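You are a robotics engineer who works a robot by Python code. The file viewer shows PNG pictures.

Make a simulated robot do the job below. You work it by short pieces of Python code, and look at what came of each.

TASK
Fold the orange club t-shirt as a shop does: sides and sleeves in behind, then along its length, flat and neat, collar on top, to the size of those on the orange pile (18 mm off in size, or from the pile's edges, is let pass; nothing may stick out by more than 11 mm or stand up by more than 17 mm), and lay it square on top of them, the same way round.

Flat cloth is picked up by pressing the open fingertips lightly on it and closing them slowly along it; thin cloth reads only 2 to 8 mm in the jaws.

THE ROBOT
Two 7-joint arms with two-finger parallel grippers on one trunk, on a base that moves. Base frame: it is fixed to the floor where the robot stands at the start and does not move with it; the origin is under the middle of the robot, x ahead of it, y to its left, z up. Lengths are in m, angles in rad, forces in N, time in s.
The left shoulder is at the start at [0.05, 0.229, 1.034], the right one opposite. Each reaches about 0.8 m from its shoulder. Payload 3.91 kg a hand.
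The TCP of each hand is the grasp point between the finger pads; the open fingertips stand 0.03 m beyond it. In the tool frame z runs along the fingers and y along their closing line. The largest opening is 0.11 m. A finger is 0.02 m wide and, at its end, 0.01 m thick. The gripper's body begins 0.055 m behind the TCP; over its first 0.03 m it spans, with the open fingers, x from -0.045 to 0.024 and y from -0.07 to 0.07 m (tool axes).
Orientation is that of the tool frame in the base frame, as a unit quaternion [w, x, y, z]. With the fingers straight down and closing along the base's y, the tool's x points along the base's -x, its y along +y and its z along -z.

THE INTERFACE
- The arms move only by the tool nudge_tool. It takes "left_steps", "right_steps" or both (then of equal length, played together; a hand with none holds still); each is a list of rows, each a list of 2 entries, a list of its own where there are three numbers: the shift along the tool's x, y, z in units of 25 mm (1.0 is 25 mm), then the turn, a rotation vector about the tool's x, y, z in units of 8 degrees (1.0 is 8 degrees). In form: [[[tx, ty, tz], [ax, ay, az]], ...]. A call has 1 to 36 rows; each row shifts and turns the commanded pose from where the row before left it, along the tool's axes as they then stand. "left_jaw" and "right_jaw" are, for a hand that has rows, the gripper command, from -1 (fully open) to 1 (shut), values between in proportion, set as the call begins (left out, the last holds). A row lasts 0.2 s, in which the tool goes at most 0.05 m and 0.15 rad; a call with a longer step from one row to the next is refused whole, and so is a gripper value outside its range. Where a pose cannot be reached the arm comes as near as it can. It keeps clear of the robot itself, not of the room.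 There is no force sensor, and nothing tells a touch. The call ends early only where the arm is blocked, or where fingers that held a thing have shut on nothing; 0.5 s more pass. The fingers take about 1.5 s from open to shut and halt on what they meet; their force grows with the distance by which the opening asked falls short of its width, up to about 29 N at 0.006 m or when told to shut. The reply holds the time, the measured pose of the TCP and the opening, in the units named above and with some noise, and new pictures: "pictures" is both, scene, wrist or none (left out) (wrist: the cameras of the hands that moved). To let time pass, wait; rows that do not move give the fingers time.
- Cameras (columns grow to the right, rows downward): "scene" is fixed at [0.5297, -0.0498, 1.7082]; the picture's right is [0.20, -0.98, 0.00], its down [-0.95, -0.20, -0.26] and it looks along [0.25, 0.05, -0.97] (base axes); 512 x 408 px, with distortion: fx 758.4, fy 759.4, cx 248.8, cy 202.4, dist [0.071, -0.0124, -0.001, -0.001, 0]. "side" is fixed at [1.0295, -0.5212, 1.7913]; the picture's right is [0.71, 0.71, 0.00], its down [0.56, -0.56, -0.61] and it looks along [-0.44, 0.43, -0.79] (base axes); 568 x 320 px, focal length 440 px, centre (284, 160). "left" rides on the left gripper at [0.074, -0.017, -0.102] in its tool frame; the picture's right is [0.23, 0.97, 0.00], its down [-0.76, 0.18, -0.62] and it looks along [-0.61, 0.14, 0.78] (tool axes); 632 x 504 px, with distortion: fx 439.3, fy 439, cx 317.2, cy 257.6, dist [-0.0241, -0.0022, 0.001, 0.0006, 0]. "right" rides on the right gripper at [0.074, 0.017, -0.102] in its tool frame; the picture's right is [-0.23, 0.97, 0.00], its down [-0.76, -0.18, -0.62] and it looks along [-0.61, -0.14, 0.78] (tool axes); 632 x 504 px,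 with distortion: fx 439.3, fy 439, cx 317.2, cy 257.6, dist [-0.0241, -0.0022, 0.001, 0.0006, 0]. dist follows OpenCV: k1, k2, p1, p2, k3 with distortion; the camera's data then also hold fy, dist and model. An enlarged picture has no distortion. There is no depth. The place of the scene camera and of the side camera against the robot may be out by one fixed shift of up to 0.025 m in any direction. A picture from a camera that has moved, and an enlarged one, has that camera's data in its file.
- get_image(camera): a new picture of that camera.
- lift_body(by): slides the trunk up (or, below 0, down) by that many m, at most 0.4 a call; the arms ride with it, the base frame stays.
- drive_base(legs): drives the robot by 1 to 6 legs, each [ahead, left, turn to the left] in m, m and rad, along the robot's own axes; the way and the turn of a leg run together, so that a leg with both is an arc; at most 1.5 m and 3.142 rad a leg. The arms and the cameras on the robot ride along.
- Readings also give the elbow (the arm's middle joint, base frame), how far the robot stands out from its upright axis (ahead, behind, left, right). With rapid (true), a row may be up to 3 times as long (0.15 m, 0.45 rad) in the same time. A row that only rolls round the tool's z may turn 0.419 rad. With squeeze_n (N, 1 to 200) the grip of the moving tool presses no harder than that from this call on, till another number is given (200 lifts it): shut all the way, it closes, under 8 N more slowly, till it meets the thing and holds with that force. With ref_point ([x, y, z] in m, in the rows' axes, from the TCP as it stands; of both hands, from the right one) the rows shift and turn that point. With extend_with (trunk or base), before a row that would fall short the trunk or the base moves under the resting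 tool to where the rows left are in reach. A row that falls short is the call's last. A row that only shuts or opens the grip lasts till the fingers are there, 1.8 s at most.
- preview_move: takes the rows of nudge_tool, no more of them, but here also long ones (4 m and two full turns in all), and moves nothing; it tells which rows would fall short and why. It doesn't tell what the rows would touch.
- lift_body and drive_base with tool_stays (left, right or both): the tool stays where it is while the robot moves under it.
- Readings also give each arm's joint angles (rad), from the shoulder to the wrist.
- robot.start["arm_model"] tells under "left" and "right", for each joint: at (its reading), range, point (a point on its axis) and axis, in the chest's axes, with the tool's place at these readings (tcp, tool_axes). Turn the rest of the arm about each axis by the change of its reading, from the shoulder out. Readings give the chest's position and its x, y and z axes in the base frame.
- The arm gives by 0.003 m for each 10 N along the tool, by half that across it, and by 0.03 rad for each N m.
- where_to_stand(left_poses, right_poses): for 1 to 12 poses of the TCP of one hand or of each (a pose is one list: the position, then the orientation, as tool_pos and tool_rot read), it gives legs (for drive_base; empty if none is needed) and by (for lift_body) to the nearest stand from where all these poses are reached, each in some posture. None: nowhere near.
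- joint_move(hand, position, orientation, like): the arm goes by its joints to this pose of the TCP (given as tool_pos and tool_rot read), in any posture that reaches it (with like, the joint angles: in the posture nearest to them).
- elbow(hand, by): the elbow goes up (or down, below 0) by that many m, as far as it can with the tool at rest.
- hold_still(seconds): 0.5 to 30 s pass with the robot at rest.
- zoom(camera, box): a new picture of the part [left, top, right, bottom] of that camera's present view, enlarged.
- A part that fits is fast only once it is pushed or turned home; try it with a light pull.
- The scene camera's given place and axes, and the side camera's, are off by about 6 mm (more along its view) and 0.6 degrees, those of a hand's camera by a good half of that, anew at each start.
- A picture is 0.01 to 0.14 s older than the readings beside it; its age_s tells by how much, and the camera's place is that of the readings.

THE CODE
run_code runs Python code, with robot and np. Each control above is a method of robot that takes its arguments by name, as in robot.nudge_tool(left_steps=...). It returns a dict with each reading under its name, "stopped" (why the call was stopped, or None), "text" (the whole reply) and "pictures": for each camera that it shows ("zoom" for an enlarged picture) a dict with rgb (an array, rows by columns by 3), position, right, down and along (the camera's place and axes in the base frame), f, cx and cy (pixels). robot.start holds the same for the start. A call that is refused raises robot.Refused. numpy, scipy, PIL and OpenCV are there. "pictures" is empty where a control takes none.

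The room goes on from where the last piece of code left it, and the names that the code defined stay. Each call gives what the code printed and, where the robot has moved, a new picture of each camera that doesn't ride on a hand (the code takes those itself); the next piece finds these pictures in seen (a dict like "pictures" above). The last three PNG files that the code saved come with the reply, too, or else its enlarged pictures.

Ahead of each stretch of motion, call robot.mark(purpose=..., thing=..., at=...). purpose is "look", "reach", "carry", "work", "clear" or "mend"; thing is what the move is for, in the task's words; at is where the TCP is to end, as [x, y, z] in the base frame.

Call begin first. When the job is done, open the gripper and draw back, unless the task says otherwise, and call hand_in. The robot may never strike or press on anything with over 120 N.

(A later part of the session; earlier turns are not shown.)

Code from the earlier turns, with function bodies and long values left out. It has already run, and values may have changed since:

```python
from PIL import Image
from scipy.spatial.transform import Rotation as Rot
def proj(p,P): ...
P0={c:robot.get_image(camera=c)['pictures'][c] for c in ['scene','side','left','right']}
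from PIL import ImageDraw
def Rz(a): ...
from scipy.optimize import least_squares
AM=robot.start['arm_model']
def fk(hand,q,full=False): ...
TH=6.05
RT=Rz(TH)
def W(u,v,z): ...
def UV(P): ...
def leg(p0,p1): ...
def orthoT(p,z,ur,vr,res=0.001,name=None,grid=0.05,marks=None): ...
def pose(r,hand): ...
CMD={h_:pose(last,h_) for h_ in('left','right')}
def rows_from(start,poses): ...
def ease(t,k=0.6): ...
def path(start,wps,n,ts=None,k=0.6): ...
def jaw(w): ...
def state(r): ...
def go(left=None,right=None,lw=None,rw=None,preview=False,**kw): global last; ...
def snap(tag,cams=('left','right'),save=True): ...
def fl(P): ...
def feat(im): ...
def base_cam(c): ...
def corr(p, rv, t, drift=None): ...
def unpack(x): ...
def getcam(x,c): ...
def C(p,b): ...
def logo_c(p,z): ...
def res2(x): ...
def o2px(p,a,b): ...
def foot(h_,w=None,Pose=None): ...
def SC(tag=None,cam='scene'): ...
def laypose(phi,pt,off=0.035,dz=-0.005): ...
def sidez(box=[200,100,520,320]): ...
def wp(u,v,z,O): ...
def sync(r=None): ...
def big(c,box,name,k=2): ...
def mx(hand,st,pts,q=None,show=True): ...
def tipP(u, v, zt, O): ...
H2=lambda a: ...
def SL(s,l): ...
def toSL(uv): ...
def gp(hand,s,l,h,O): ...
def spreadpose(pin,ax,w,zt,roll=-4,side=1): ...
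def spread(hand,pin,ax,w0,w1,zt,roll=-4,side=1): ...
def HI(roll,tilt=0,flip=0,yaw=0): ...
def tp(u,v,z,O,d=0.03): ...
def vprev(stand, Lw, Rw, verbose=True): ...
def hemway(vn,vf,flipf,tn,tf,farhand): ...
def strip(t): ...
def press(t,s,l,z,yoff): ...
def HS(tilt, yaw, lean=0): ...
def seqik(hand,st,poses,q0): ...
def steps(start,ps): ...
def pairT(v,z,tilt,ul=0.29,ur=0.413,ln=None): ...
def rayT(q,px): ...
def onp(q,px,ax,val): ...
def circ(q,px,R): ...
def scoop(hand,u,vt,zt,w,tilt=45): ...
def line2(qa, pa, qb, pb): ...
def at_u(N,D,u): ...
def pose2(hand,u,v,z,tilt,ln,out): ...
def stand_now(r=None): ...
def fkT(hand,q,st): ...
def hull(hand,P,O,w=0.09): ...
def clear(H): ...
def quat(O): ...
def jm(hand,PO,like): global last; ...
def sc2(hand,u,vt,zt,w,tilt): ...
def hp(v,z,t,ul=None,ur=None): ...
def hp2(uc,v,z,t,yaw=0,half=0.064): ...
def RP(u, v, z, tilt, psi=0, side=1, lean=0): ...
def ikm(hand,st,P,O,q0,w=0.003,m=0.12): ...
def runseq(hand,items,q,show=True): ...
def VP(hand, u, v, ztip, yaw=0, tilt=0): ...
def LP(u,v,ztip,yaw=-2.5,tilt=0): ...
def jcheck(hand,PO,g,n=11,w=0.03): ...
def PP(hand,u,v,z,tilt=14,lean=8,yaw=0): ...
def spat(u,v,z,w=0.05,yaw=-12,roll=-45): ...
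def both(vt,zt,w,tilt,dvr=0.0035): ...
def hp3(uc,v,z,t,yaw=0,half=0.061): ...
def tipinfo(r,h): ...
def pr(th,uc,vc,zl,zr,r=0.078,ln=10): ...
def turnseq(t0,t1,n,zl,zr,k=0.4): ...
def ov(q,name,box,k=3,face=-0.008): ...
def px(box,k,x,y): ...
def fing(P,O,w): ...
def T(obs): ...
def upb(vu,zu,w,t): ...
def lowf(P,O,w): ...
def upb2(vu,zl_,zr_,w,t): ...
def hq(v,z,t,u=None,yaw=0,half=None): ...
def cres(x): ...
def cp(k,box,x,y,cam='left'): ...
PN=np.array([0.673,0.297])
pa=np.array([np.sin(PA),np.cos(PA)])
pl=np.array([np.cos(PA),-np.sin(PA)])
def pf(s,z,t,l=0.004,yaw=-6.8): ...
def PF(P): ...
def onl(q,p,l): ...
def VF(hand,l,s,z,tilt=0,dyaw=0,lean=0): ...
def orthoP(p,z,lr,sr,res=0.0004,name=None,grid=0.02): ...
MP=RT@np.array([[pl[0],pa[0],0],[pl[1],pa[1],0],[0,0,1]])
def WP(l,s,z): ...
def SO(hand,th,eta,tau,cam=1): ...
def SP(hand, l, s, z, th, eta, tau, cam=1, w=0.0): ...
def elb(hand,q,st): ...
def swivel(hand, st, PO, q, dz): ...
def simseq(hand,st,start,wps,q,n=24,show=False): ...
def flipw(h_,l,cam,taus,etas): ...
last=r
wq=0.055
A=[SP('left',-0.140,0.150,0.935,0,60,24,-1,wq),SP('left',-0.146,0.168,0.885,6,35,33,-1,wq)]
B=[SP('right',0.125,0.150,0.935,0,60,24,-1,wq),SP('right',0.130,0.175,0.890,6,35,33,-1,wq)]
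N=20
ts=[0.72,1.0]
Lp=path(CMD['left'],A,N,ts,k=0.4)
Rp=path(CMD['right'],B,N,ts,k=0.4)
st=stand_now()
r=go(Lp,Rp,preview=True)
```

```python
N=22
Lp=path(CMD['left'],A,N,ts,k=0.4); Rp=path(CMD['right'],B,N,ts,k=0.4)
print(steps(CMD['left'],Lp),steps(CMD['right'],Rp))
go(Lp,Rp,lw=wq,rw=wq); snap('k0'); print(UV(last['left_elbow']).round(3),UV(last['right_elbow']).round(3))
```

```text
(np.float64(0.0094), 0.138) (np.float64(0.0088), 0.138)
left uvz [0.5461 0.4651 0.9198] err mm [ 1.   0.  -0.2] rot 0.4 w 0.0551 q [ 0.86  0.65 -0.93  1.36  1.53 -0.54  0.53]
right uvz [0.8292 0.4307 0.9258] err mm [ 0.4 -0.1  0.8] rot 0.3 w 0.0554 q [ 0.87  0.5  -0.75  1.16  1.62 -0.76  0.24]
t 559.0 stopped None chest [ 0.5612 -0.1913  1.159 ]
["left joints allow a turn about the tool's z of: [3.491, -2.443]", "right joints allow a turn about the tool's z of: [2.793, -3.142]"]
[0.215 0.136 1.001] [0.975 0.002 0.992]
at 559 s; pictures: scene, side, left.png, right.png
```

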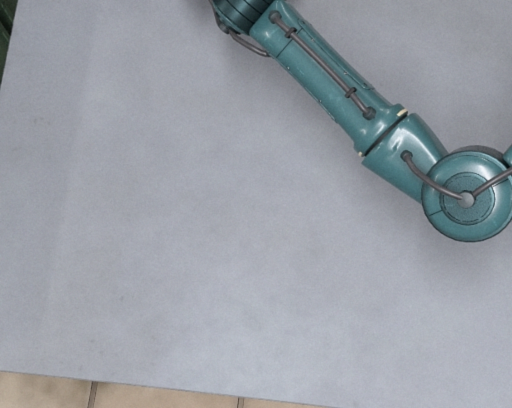

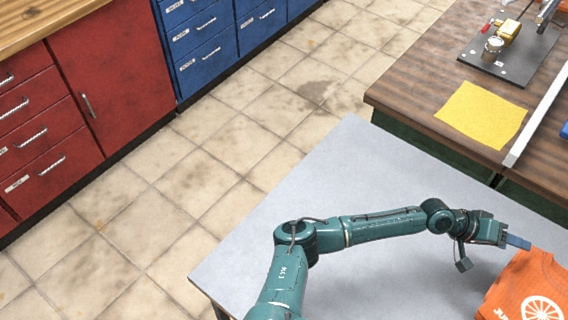

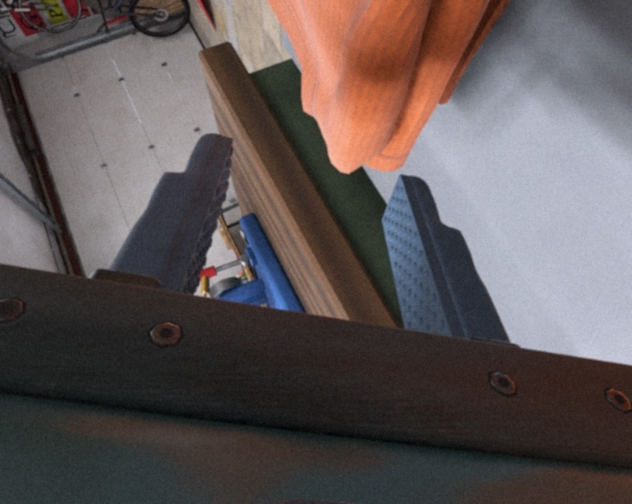

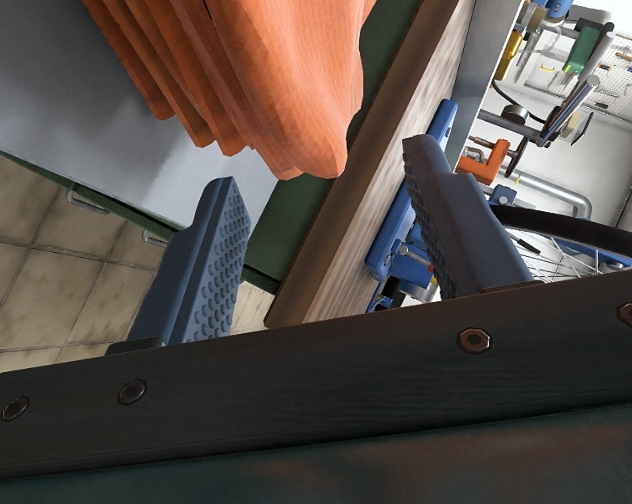

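```python
qL=C(P0['leftk0'],'left'); qR=C(P0['rightk0'],'right')
print(PF(UV(qL['position'])).round(3),PF(UV(qR['position'])).round(3))
zl2=big('left',[260,0,520,200],'zl.png',2); zr3=big('right',[130,0,390,200],'zr.png',2)
def gridov(q,name,ls,s,zs,k=2):
    im=Image.open(name).convert('RGB'); d=ImageDraw.Draw(im)
    for l in ls:
        for z in zs:
            p=proj(q,WP(l,s,z))[0]*k; d.ellipse([p[0]-3,p[1]-3,p[0]+3,p[1]+3],fill=(0,0,255)); 
            if l==ls[0]: d.text((p[0]+4,p[1]),f'z{z:.2f}',fill=(0,0,0))
            if z==zs[-1]: d.text((p[0]+4,p[1]-12),f'{l:.2f}',fill=(0,0,160))
    im.save(name)
gridov(zl2,'zl.png',[-0.13,-0.12,-0.11,-0.10],0.19,[0.85,0.86,0.87,0.88,0.89,0.90])
gridov(zr3,'zr.png',[0.12,0.11,0.10,0.09],0.195,[0.85,0.86,0.87,0.88,0.89,0.90])
```

```text
[-0.181  0.028  0.947] [0.164 0.035 0.953]
at 559 s; pictures: zl.png, zr.png
```

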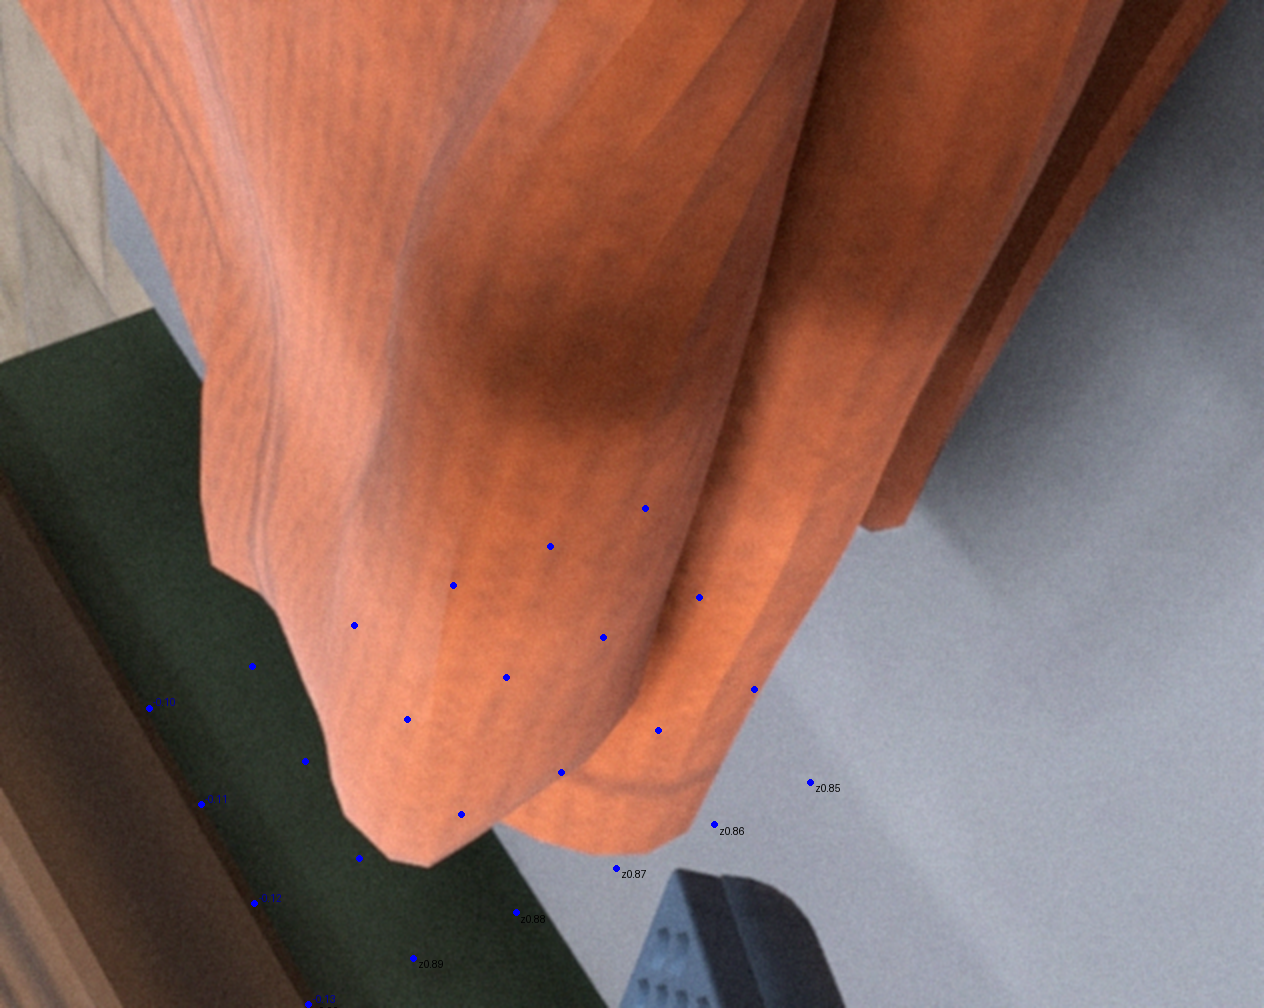

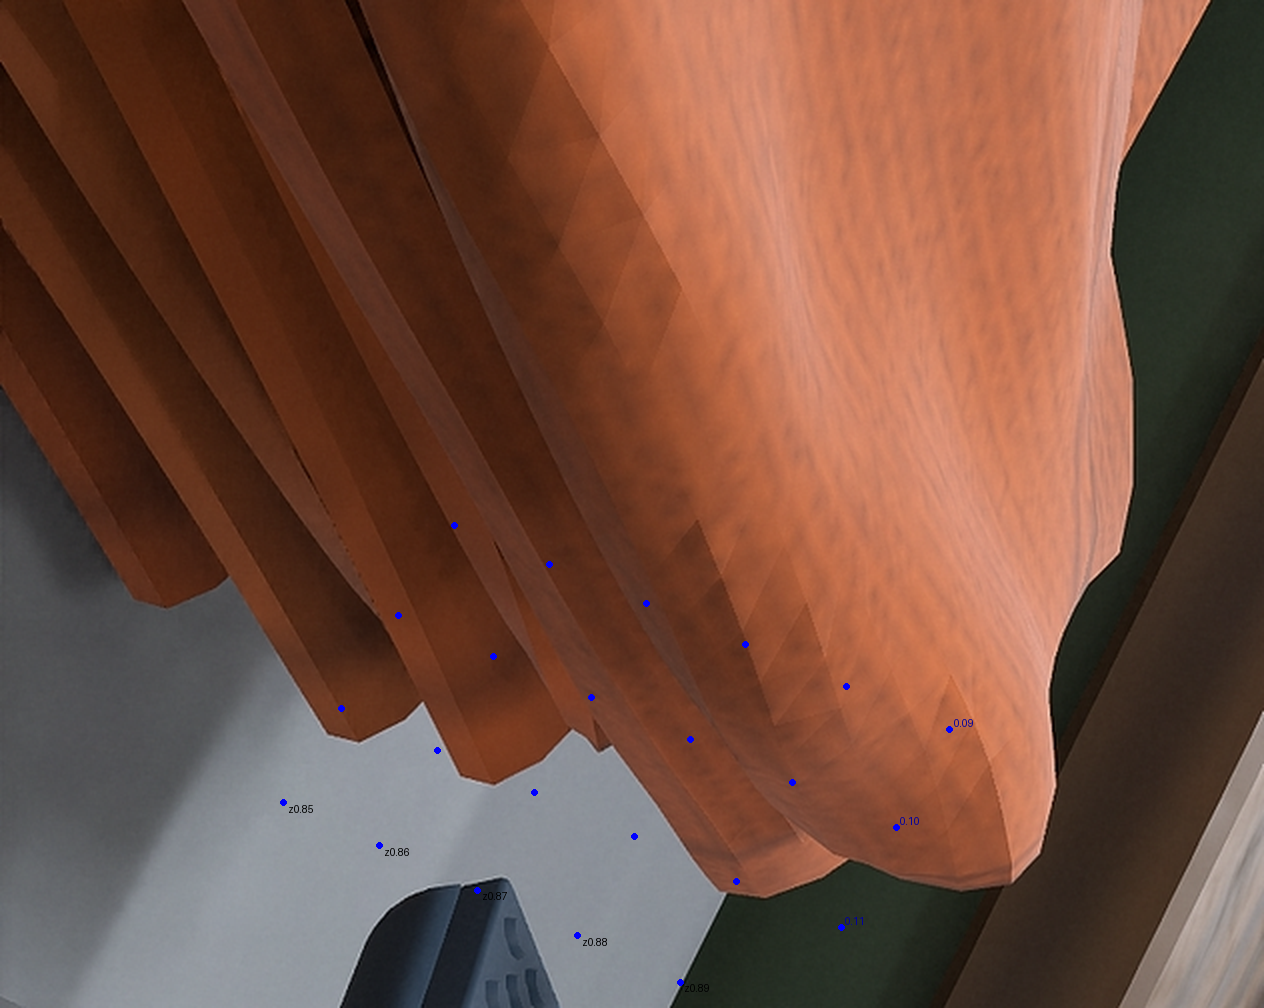

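```python
A=[SP('left',-0.121,0.182,0.8735,6,33,33,-1,wq),SP('left',-0.108,0.188,0.8675,6,31,33,-1,wq)]
B=[SP('right',0.107,0.188,0.884,6,33,33,-1,wq),SP('right',0.094,0.194,0.878,6,31,33,-1,wq)]
Lp=path(CMD['left'],A,7); Rp=path(CMD['right'],B,7)
go(Lp,Rp); snap('k1',save=False)
zl2=big('left',[230,20,490,240],'zl.png',2); zr3=big('right',[150,20,410,240],'zr.png',2)
```

```text
left uvz [0.5835 0.4799 0.9032] err mm [0.5 0.  1.1] rot 0.3 w 0.0551 q [ 0.86  0.5  -0.89  1.19  1.62 -0.52  0.37]
right uvz [0.7983 0.4542 0.9146] err mm [-0.1 -0.3  2. ] rot 0.4 w 0.0553 q [ 0.9   0.38 -0.75  1.    1.69 -0.73  0.15]
t 560.8 stopped None chest [ 0.5611 -0.1915  1.1591]
["left joints allow a turn about the tool's z of: [3.316, -3.316]", "right joints allow a turn about the tool's z of: [2.967, -3.142]"]
at 561 s; pictures: scene, side, zl.png, zr.png
```

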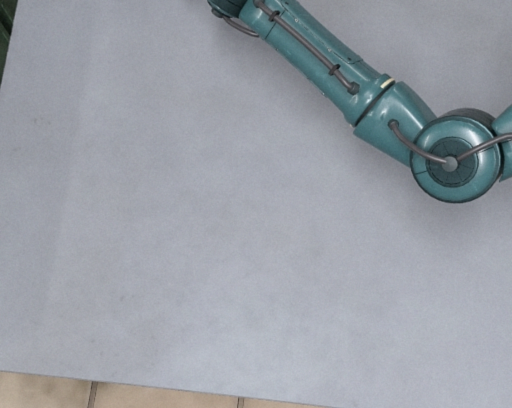

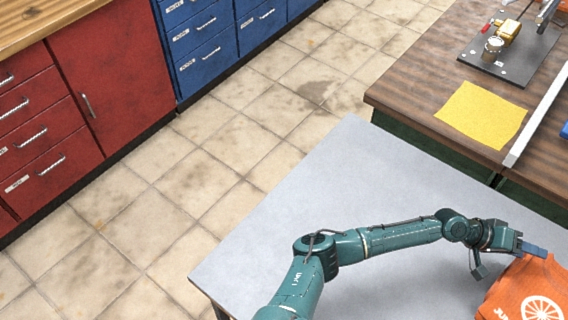

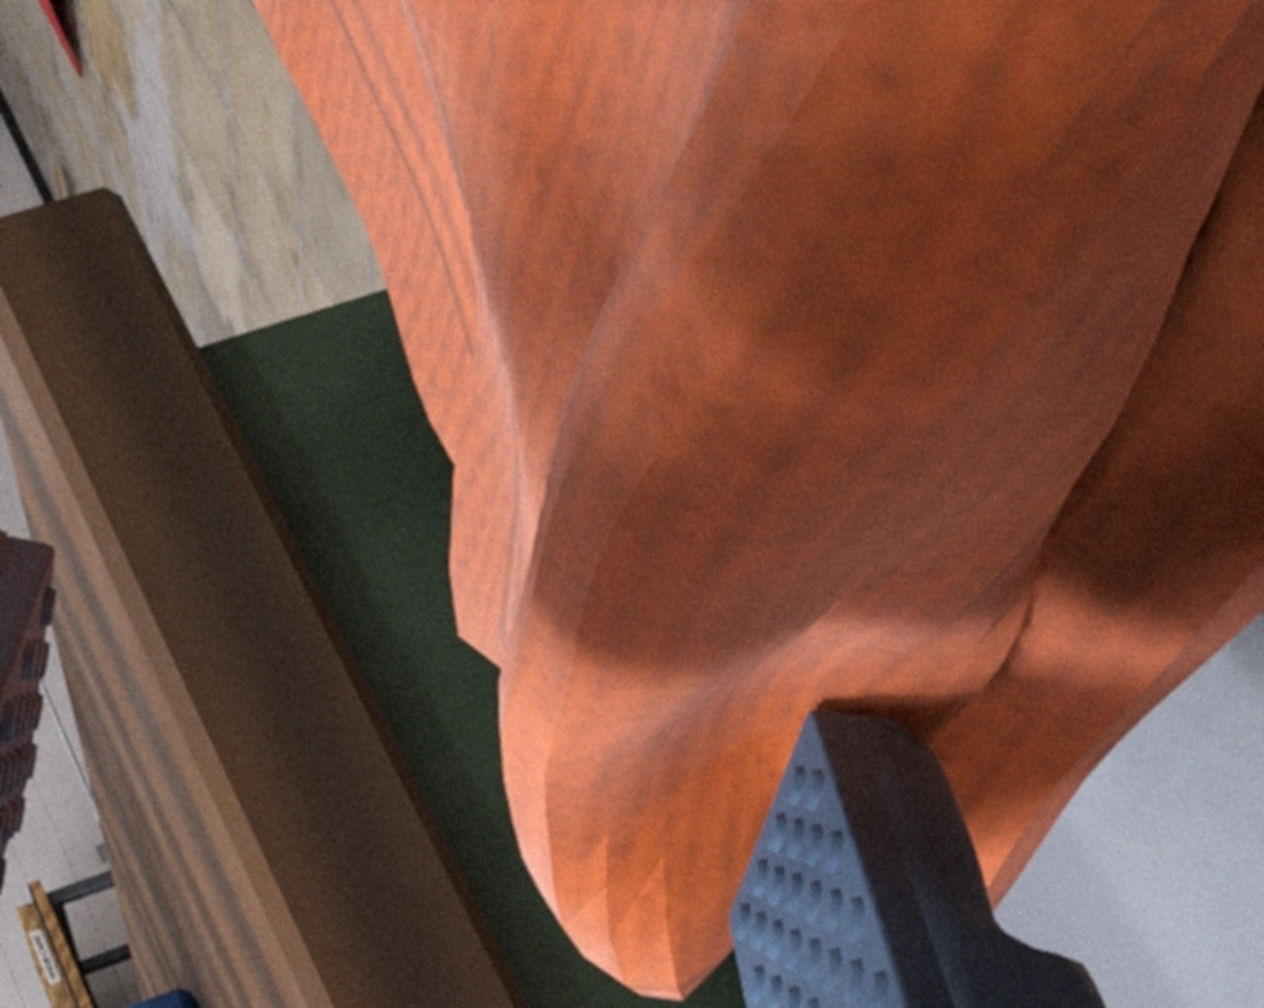

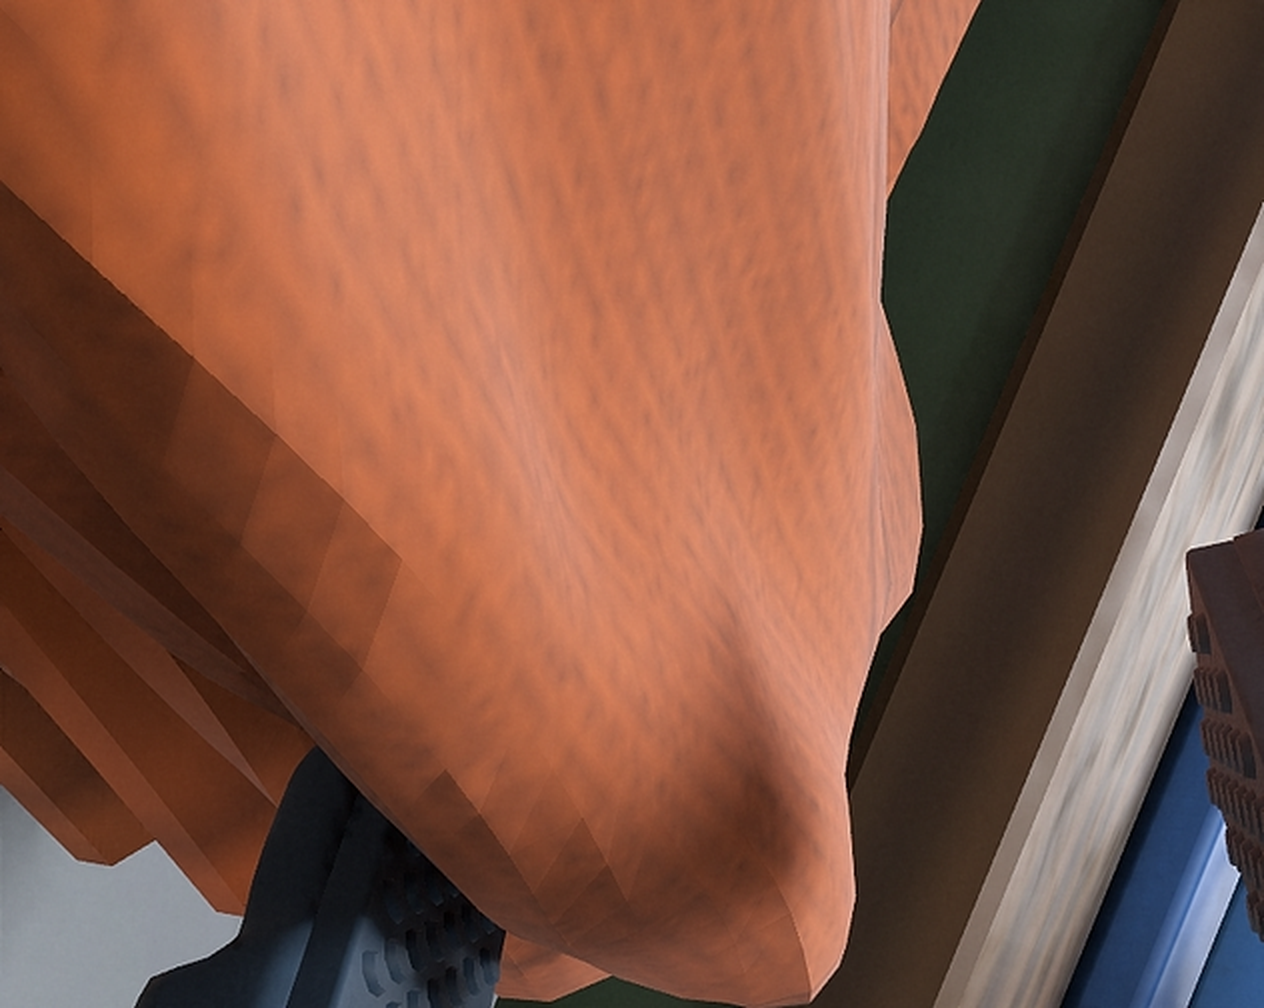

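```python
ws=[0.046,0.032,0.018,0.008,0.005,0.005]
Lp=[SP('left',-0.1065,0.188,0.866,6,31,33,-1,w) for w in ws]; Rp=[SP('right',0.093,0.194,0.879,6,31,33,-1,w) for w in ws]
go(Lp,Rp,lw=0,rw=0); snap('k2')
```

```text
left uvz [0.5727 0.4836 0.8808] err mm [ 0.5 -0.1  1.5] rot 0.4 w 0.0035 q [ 0.83  0.48 -0.86  1.12  1.73 -0.53  0.22]
right uvz [0.8106 0.4545 0.894 ] err mm [ 0.1 -0.5  1.7] rot 0.3 w 0.0038 q [ 0.88  0.36 -0.7   0.92  1.74 -0.76  0.02]
t 562.0 stopped None chest [ 0.5612 -0.1917  1.1584]
["left joints allow a turn about the tool's z of: [3.142, -3.316]", "right joints allow a turn about the tool's z of: [3.316, -2.967]"]
at 562 s; pictures: scene, side, left.png, right.png
```

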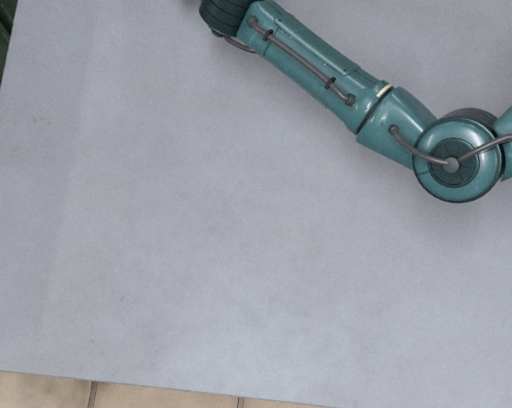

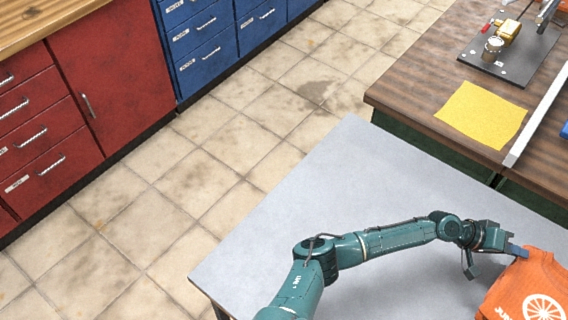

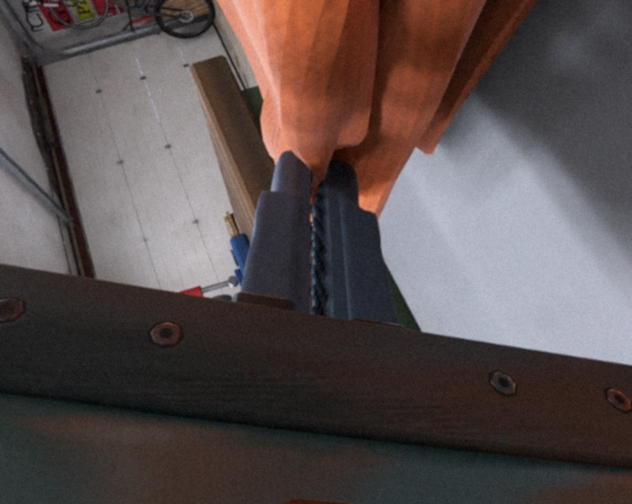

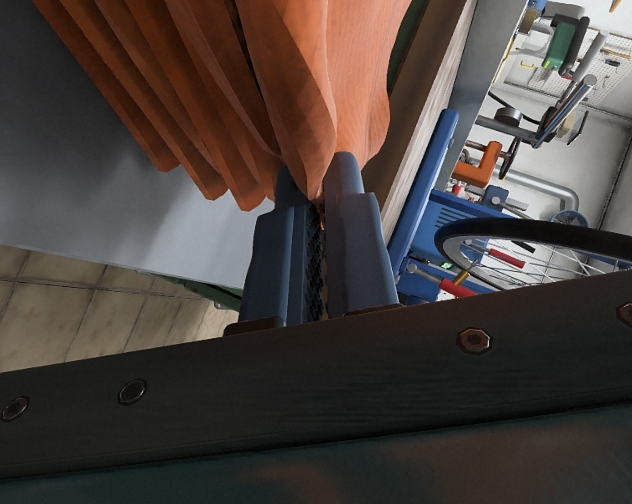

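```python
LL,LR=-0.103,0.090
def pairS(s,z,th,eta,tau,dl=0.0): return SP('left',LL-dl,s-0.002,z,th,eta,tau,-1),SP('right',LR+dl,s+0.002,z,th,eta,tau,-1)
wps=[pairS(0.172,0.915,28,28,28),pairS(0.122,0.968,52,20,20),pairS(0.065,1.015,72,10,14),pairS(0.005,1.044,88,0,10)]
N=20
Lp=path(CMD['left'],[w[0] for w in wps],N,k=0.4); Rp=path(CMD['right'],[w[1] for w in wps],N,k=0.4)
print(steps(CMD['left'],Lp),steps(CMD['right'],Rp))
w2=[pairS(-0.052,1.030,103,-8,8),pairS(-0.105,0.990,117,-16,8),pairS(-0.145,0.925,130,-25,8),pairS(-0.160,0.865,140,-32,8),pairS(-0.160,0.830,145,-36,8)]
st=stand_now()
for h_,i in (('left',0),('right',1)):
    print(simseq(h_,st,CMD[h_],[w[i] for w in wps+w2],np.array(last[h_+'_joint angles']),30,True)[1:])
    print([PF(hull(h_,*w[i],0.005)).round(3)[-1] for w in wps+w2])
r=go(Lp+[w[0] for w in w2],Rp+[w[1] for w in w2],preview=True)
```

```text
(np.float64(0.0151), 0.09) (np.float64(0.0148), 0.088)
    0.0 0.96 0.16 [ 0.73  0.48 -0.73  1.2   1.81 -0.51 -0.08]
    0.0 0.93 0.13 [ 0.6   0.44 -0.51  1.29  1.97 -0.62 -0.53]
    0.0 0.92 0.09 [ 0.53  0.43 -0.38  1.36  2.08 -0.81 -0.84]
    0.0 0.92 0.06 [ 0.51  0.43 -0.31  1.42  2.16 -1.   -1.04]
    0.0 0.92 0.05 [ 0.51  0.46 -0.28  1.5   2.2  -1.16 -1.18]
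    0.0 0.92 0.07 [ 0.48  0.48 -0.26  1.58  2.21 -1.32 -1.35]
    0.0 0.92 0.07 [ 0.41  0.5  -0.26  1.66  2.19 -1.44 -1.55]
    0.0 0.91 0.07 [ 0.35  0.52 -0.29  1.71  2.12 -1.55 -1.77]
    0.0 0.91 0.08 [ 0.3   0.54 -0.35  1.71  2.   -1.62 -2.  ]
    0.0 0.9 0.07 [ 0.29  0.54 -0.43  1.67  1.83 -1.63 -2.22]
(2.2532504141539628e-05, np.float64(0.9037610151654185), np.float64(0.16441880157635777))
[array([-0.159,  0.019,  0.89 ]), array([-0.184,  0.   ,  0.892]), array([-0.204, -0.008,  0.909]), array([-0.217, -0.018,  0.929]), array([-0.222, -0.029,  0.921]), array([-0.221, -0.042,  0.898]), array([-0.217, -0.049,  0.862]), array([-0.212, -0.046,  0.83 ]), array([-0.208, -0.039,  0.811])]
    0.0 0.96 0.15 [ 0.78  0.36 -0.57  1.    1.84 -0.74 -0.28]
    0.0 0.94 0.1 [ 0.68  0.35 -0.42  1.09  1.97 -0.86 -0.66]
    0.0 0.93 0.07 [ 0.63  0.35 -0.32  1.16  2.08 -1.04 -0.9 ]
    0.0 0.93 0.06 [ 0.63  0.37 -0.27  1.21  2.15 -1.22 -1.08]
    0.0 0.94 0.05 [ 0.63  0.4  -0.25  1.3   2.19 -1.38 -1.2 ]
    0.0 0.93 0.06 [ 0.59  0.42 -0.24  1.38  2.21 -1.53 -1.37]
    0.0 0.92 0.07 [ 0.52  0.45 -0.23  1.47  2.19 -1.66 -1.57]
    0.0 0.91 0.07 [ 0.44  0.47 -0.26  1.53  2.13 -1.77 -1.8 ]
    0.0 0.91 0.08 [ 0.39  0.48 -0.31  1.55  2.   -1.83 -2.05]
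    0.0 0.91 0.08 [ 0.37  0.49 -0.38  1.52  1.82 -1.84 -2.31]
(1.4611649846984177e-05, np.float64(0.9063161874554284), np.float64(0.1546640955184574))
[array([0.146, 0.023, 0.89 ]), array([0.171, 0.004, 0.892]), array([ 0.191, -0.004,  0.909]), array([ 0.204, -0.014,  0.929]), array([ 0.209, -0.025,  0.921]), array([ 0.208, -0.038,  0.898]), array([ 0.204, -0.045,  0.862]), array([ 0.199, -0.042,  0.83 ]), array([ 0.195, -0.035,  0.811])]
every row is in reach
at 562 s; pictures: scene, side
```

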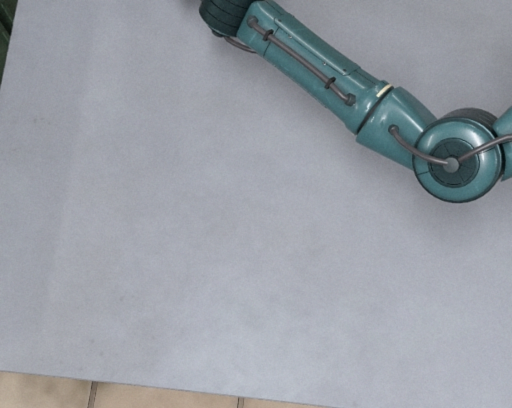

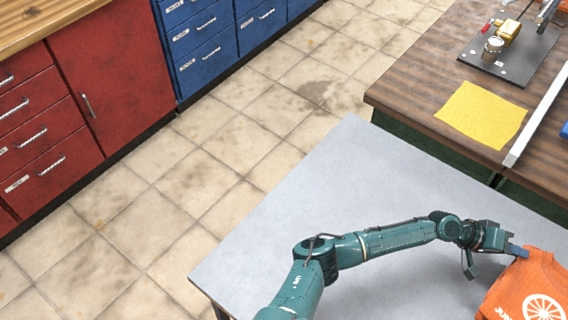

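```python
robot.mark(purpose='mend',thing='t-shirt on the pile: swing the collar half back toward me, to get at the side folds',at=[float(x) for x in w2[-1][0][0]])
go(Lp,Rp); snap('k3'); zd=big('side',[448,200,568,320],'z2.png',2); print(UV(last['left_elbow']).round(3),UV(last['right_elbow']).round(3))
```

```text
left uvz [0.5425 0.3181 1.0392] err mm [ 0.3 -0.8  0.4] rot 0.3 w 0.0032 q [ 0.5   0.47 -0.28  1.53  2.22 -1.23 -1.24]
right uvz [0.7924 0.2867 1.0403] err mm [0.2 0.2 1.5] rot 0.3 w 0.0038 q [ 0.62  0.4  -0.24  1.32  2.21 -1.45 -1.25]
t 566.4 stopped None chest [ 0.5612 -0.1915  1.1587]
["left joints allow a turn about the tool's z of: [1.92, -4.538]", "right joints allow a turn about the tool's z of: [4.538, -1.745]"]
[0.244 0.079 0.924] [ 0.946 -0.032  0.936]
at 567 s; pictures: scene, side, left.png, right.png, z2.png
```

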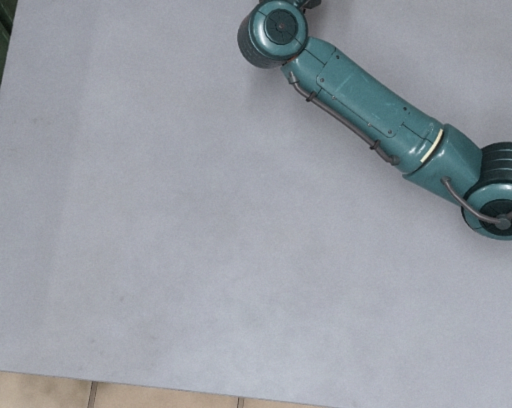

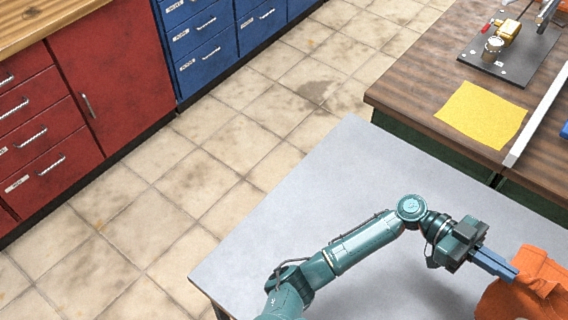

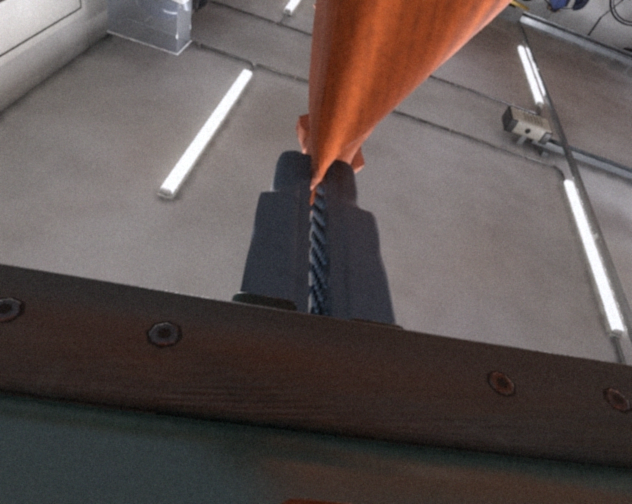

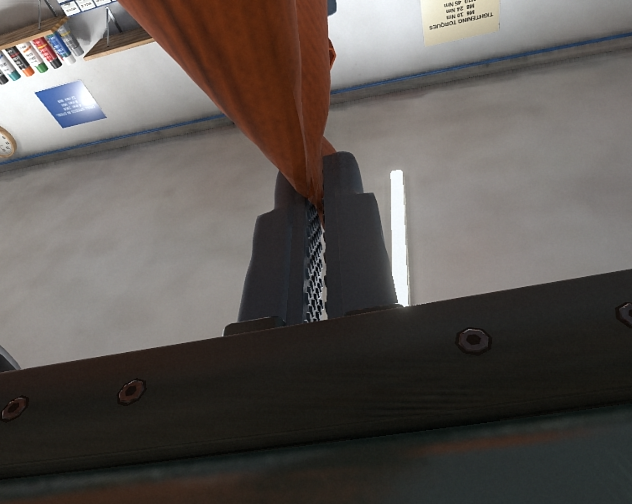

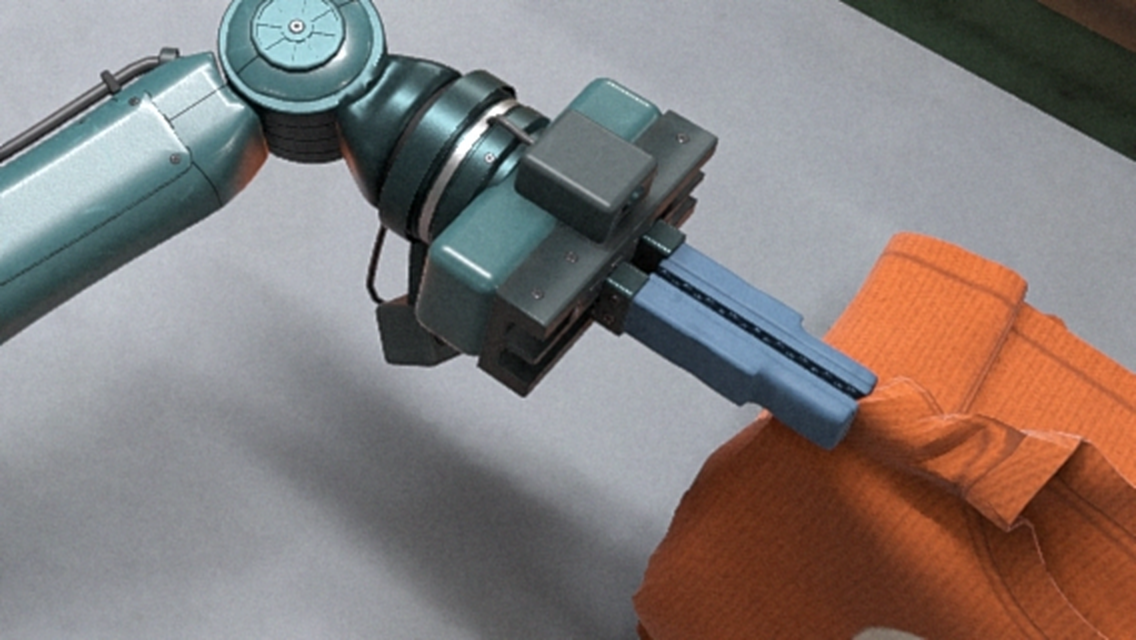

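```python
w2=[pairS(-0.052,1.030,103,-8,7),pairS(-0.105,0.990,117,-17,5),pairS(-0.148,0.925,130,-27,3),pairS(-0.166,0.865,141,-36,1),pairS(-0.161,0.827,148,-42,0)]
N=20
Lp=path(CMD['left'],[w[0] for w in w2],N); Rp=path(CMD['right'],[w[1] for w in w2],N)
print(steps(CMD['left'],Lp),steps(CMD['right'],Rp))
def hull2(hand,P,O,w):
    sy=-0.017 if hand=='left' else 0.017
    cam=[UV(P+O@np.array([0.074+a,sy+b,-0.102+c])) for a in(-.02,.02) for b in(-.02,.02) for c in(-.025,.012)]
    return np.r_[hull(hand,P,O,w),cam]
for h_,ps in (('left',Lp),('right',Rp)):
    print(simseq(h_,st,CMD[h_],ps,np.array(last[h_+'_joint angles']),20)[1:],[hull2(h_,*p,0.005)[4:,2].min().round(3) for p in ps[-8:]],hull2(h_,*ps[-1],0.03)[:4,2].min().round(3))
r=go(Lp,Rp,preview=True)
if 'every row' in r['text']:
    go(Lp,Rp); snap('k4'); zd=big('side',[448,200,568,320],'z2.png',2); print(UV(last['left_elbow']).round(3),UV(last['right_elbow']).round(3))
```

```text
(np.float64(0.0206), 0.089) (np.float64(0.0206), 0.089)
(2.7048270438438573e-06, np.float64(0.9138432555863438), np.float64(0.059001817700006454)) [np.float64(0.858), np.float64(0.85), np.float64(0.843), np.float64(0.837), np.float64(0.832), np.float64(0.828), np.float64(0.823), np.float64(0.818)] 0.806
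(3.1361225789305825e-06, np.float64(0.9115884994401184), np.float64(0.059353537537125245)) [np.float64(0.858), np.float64(0.85), np.float64(0.843), np.float64(0.837), np.float64(0.832), np.float64(0.828), np.float64(0.823), np.float64(0.818)] 0.806
every row is in reach
left uvz [0.5277 0.1646 0.8438] err mm [ 0.7  0.3 -0.2] rot 0.3 w 0.0032 q [ 0.29  0.59 -0.5   1.81  1.61 -1.54 -2.2 ]
right uvz [0.7637 0.1333 0.8452] err mm [ 1.  -0.7  1.2] rot 0.3 w 0.0038 q [ 0.38  0.6  -0.49  1.68  1.67 -1.69 -2.33]
t 571.6 stopped None chest [ 0.5613 -0.1913  1.1593]
["left joints allow a turn about the tool's z of: [0.698, -5.236]", "right joints allow a turn about the tool's z of: [5.411, -0.524]"]
[0.203 0.026 0.912] [ 0.98  -0.111  0.922]
at 574 s; pictures: scene, side, left.png, right.png, z2.png
```

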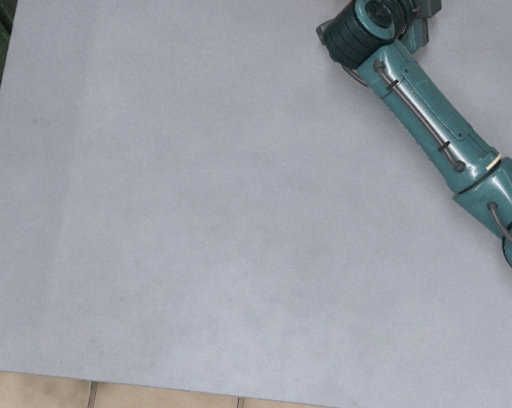

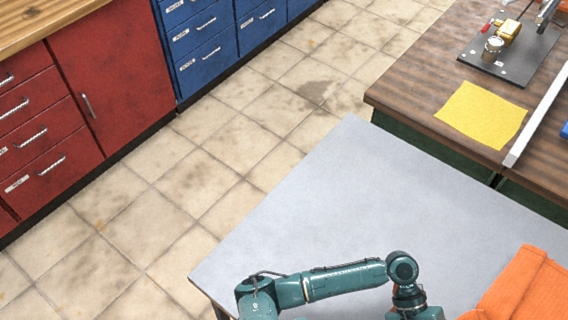

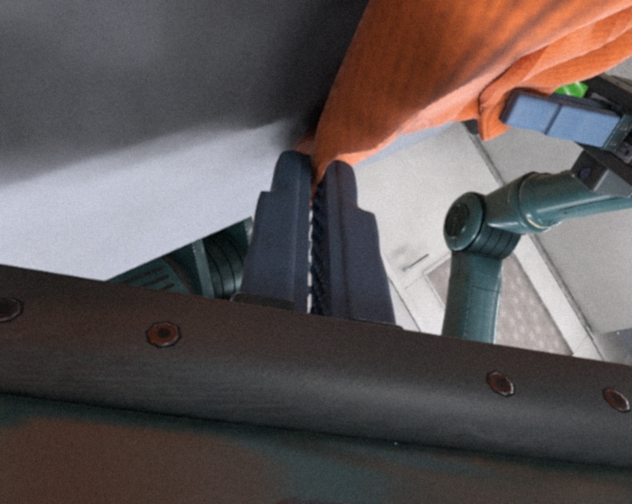

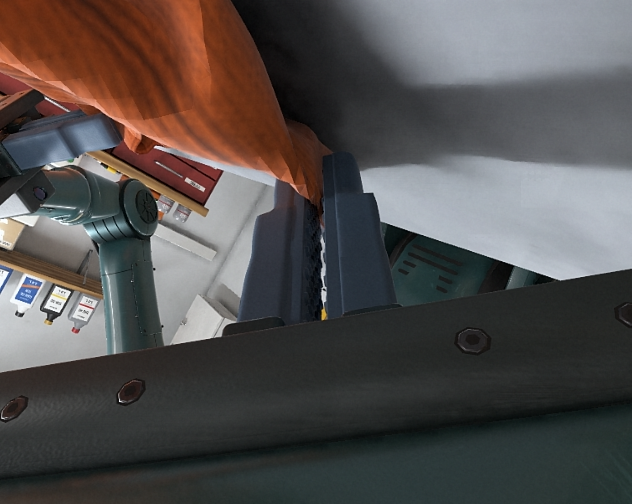

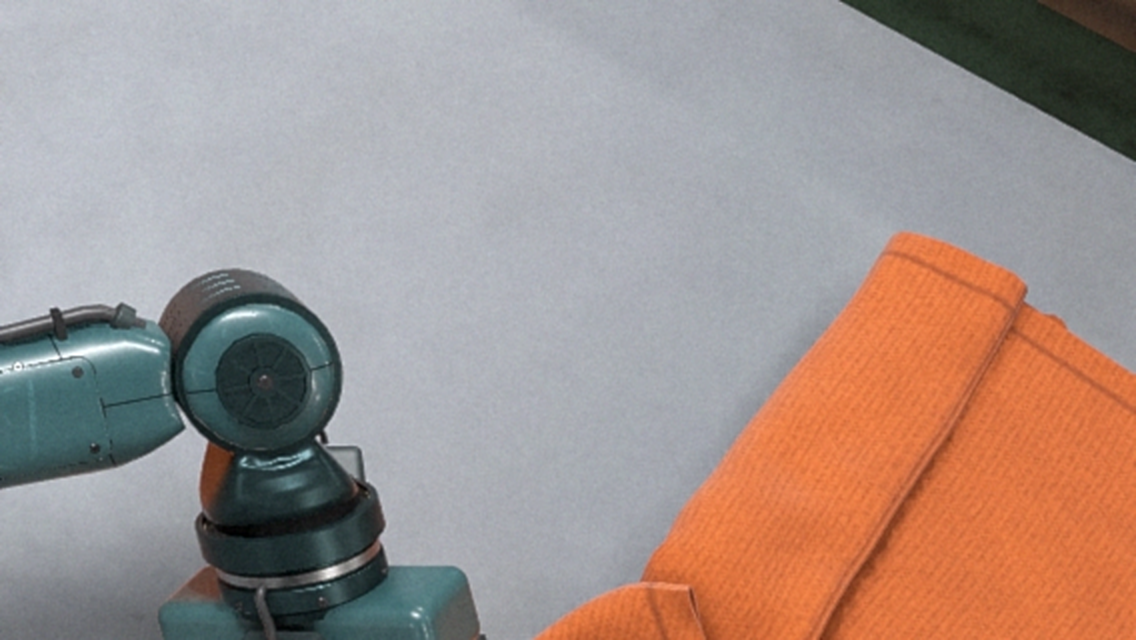

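```python
rows=[pairS(-0.161,0.829,148,-42,0),pairS(-0.161,0.832,148,-42,0),pairS(-0.160,0.834,148,-42,0,0.003)]
e=pairS(-0.152,0.858,148,-46,0,0.028)
A=[e[0],SP('left',-0.125,-0.115,0.925,165,-68,0,-1),VF('left',-0.105,-0.055,0.975,0)]
B=[e[1],SP('right',0.112,-0.115,0.925,165,-68,0,-1),VF('right',0.095,-0.055,0.975,0)]
N=24; ts=[0.14,0.42,1.0]
Lp=[w[0] for w in rows]+path(rows[-1][0],A,N,ts,k=0.4); Rp=[w[1] for w in rows]+path(rows[-1][1],B,N,ts,k=0.4)
print(steps(CMD['left'],Lp),steps(CMD['right'],Rp))
for h_,ps in (('left',Lp),('right',Rp)): print(simseq(h_,st,CMD[h_],ps,np.array(last[h_+'_joint angles']),27))
r=go(Lp,Rp,preview=True)
if 'every row' in r['text'] and max(steps(CMD['left'],Lp)[1],steps(CMD['right'],Rp)[1])<0.15:
    robot.mark(purpose='mend',thing='t-shirt: let go of the shoulders and go over its side folds',at=[float(x) for x in Lp[-1][0]])
    go(Lp[:6],Rp[:6],lw=0.022,rw=0.022); go(Lp[6:],Rp[6:],lw=0.10,rw=0.10); snap('k5'); print(UV(last['left_elbow']).round(3),UV(last['right_elbow']).round(3))
```

```text
(np.float64(0.0164), 0.139) (np.float64(0.0161), 0.139)
(array([ 1.35317997,  0.47173637, -1.18354779,  1.77406826,  1.43126043,
       -1.88711865, -0.27382938]), 7.064383790975802e-06, np.float64(0.9185425857235985), np.float64(0.10125382927405757))
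(array([ 1.34730165,  0.51958213, -1.16892723,  1.75748612,  1.42583364,
       -1.8870224 , -0.4501016 ]), 6.853221886947796e-06, np.float64(0.9270533444672326), np.float64(0.10111198214138906))
every row is in reach
left uvz [0.5053 0.1737 0.8665] err mm [-0.4  0.2  0.2] rot 0.1 w 0.0224 q [ 0.34  0.64 -0.47  1.83  1.66 -1.61 -2.17]
right uvz [0.7871 0.1364 0.8683] err mm [ 1.1 -0.6  2. ] rot 0.4 w 0.0218 q [ 0.43  0.64 -0.48  1.68  1.7  -1.76 -2.3 ]
t 575.6 stopped None chest [ 0.5613 -0.1914  1.1593]
["left joints allow a turn about the tool's z of: [0.698, -5.236]", "right joints allow a turn about the tool's z of: [5.411, -0.698]"]
left uvz [0.5615 0.2581 1.0053] err mm [0.4 0.3 0.3] rot 0.2 w 0.1 q [ 1.48  0.5  -1.34  1.77  1.53 -1.77 -0.26]
right uvz [0.7599 0.2285 1.0061] err mm [ 0.8 -0.4  1.1] rot 0.3 w 0.1002 q [ 1.46  0.55 -1.31  1.76  1.51 -1.79 -0.44]
t 580.2 stopped None chest [ 0.5612 -0.1912  1.1576]
["left joints allow a turn about the tool's z of: [2.618, -3.316]", "right joints allow a turn about the tool's z of: [3.491, -2.443]"]
[0.272 0.204 1.136] [0.993 0.051 1.132]
at 580 s; pictures: scene, side, left.png, right.png
```

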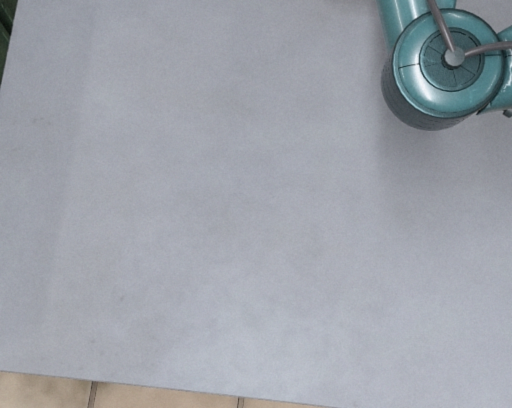

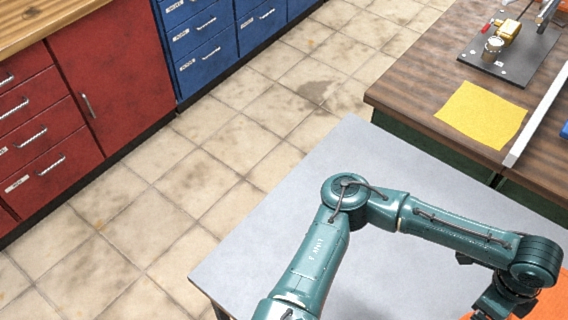

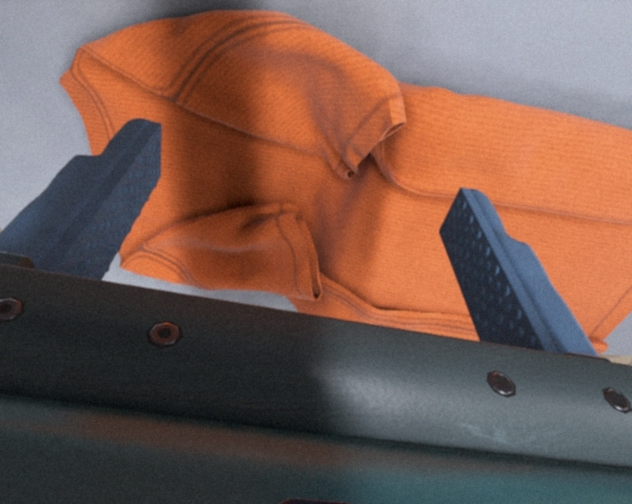

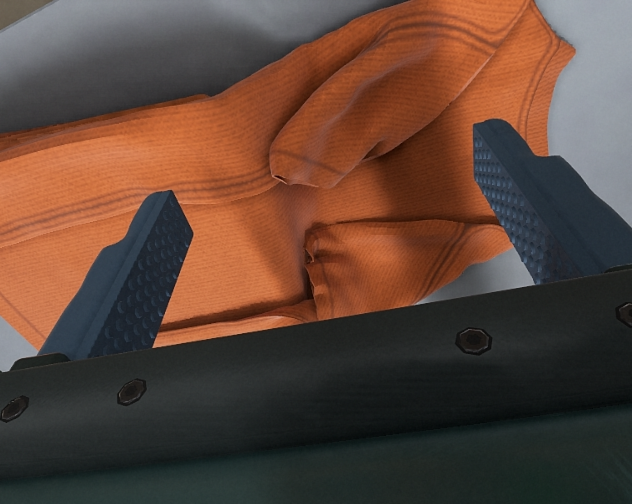

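```python
qL=C(P0['leftk5'],'left'); qR=C(P0['rightk5'],'right')
print(PF(UV(qL['position'])).round(3),PF(UV(qR['position'])).round(3))
for z,nm,sr in ((0.815,'a.png',(-0.25,0.02)),(0.865,'b.png',(-0.08,0.26))):
    a=orthoP(qL,z,(-0.17,0.15),sr,0.0005); b=orthoP(qR,z,(-0.15,0.17),sr,0.0005)
    c=Image.new('RGB',(a.width+b.width,a.height)); c.paste(a,(0,0)); c.paste(b,(a.width,0)); c.save(nm)
for nm,pL,pR in (('L cuff inner',(350,178),(310,228)),('R cuff inner',(295,206),(330,187)),('R cuff outer',(320,299),(272,172)),('L armhole top',(172,100),(470,222)),('R shoulder',(121,266),(528,2)),('L cuff outer',(406,124),(318,305))):
    a=T([(qL,pL),(qR,pR)]); print(nm,PF(a[0]).round(3),a[1])
```

```text
[-0.176 -0.069  1.11 ] [ 0.169 -0.07   1.109]
L cuff inner [-0.029 -0.014  0.818] [0.004, 0.004]
R cuff inner [ 0.004 -0.044  0.818] [0.0017, 0.0017]
R cuff outer [ 0.051 -0.014  0.867] [0.0001, 0.0001]
L armhole top [-0.056 -0.144  0.812] [0.0017, 0.0017]
R shoulder [ 0.099 -0.181  0.816] [0.0001, 0.0001]
L cuff outer [-0.088 -0.002  0.849] [0.0091, 0.0091]
at 580 s; pictures: a.png, b.png
```

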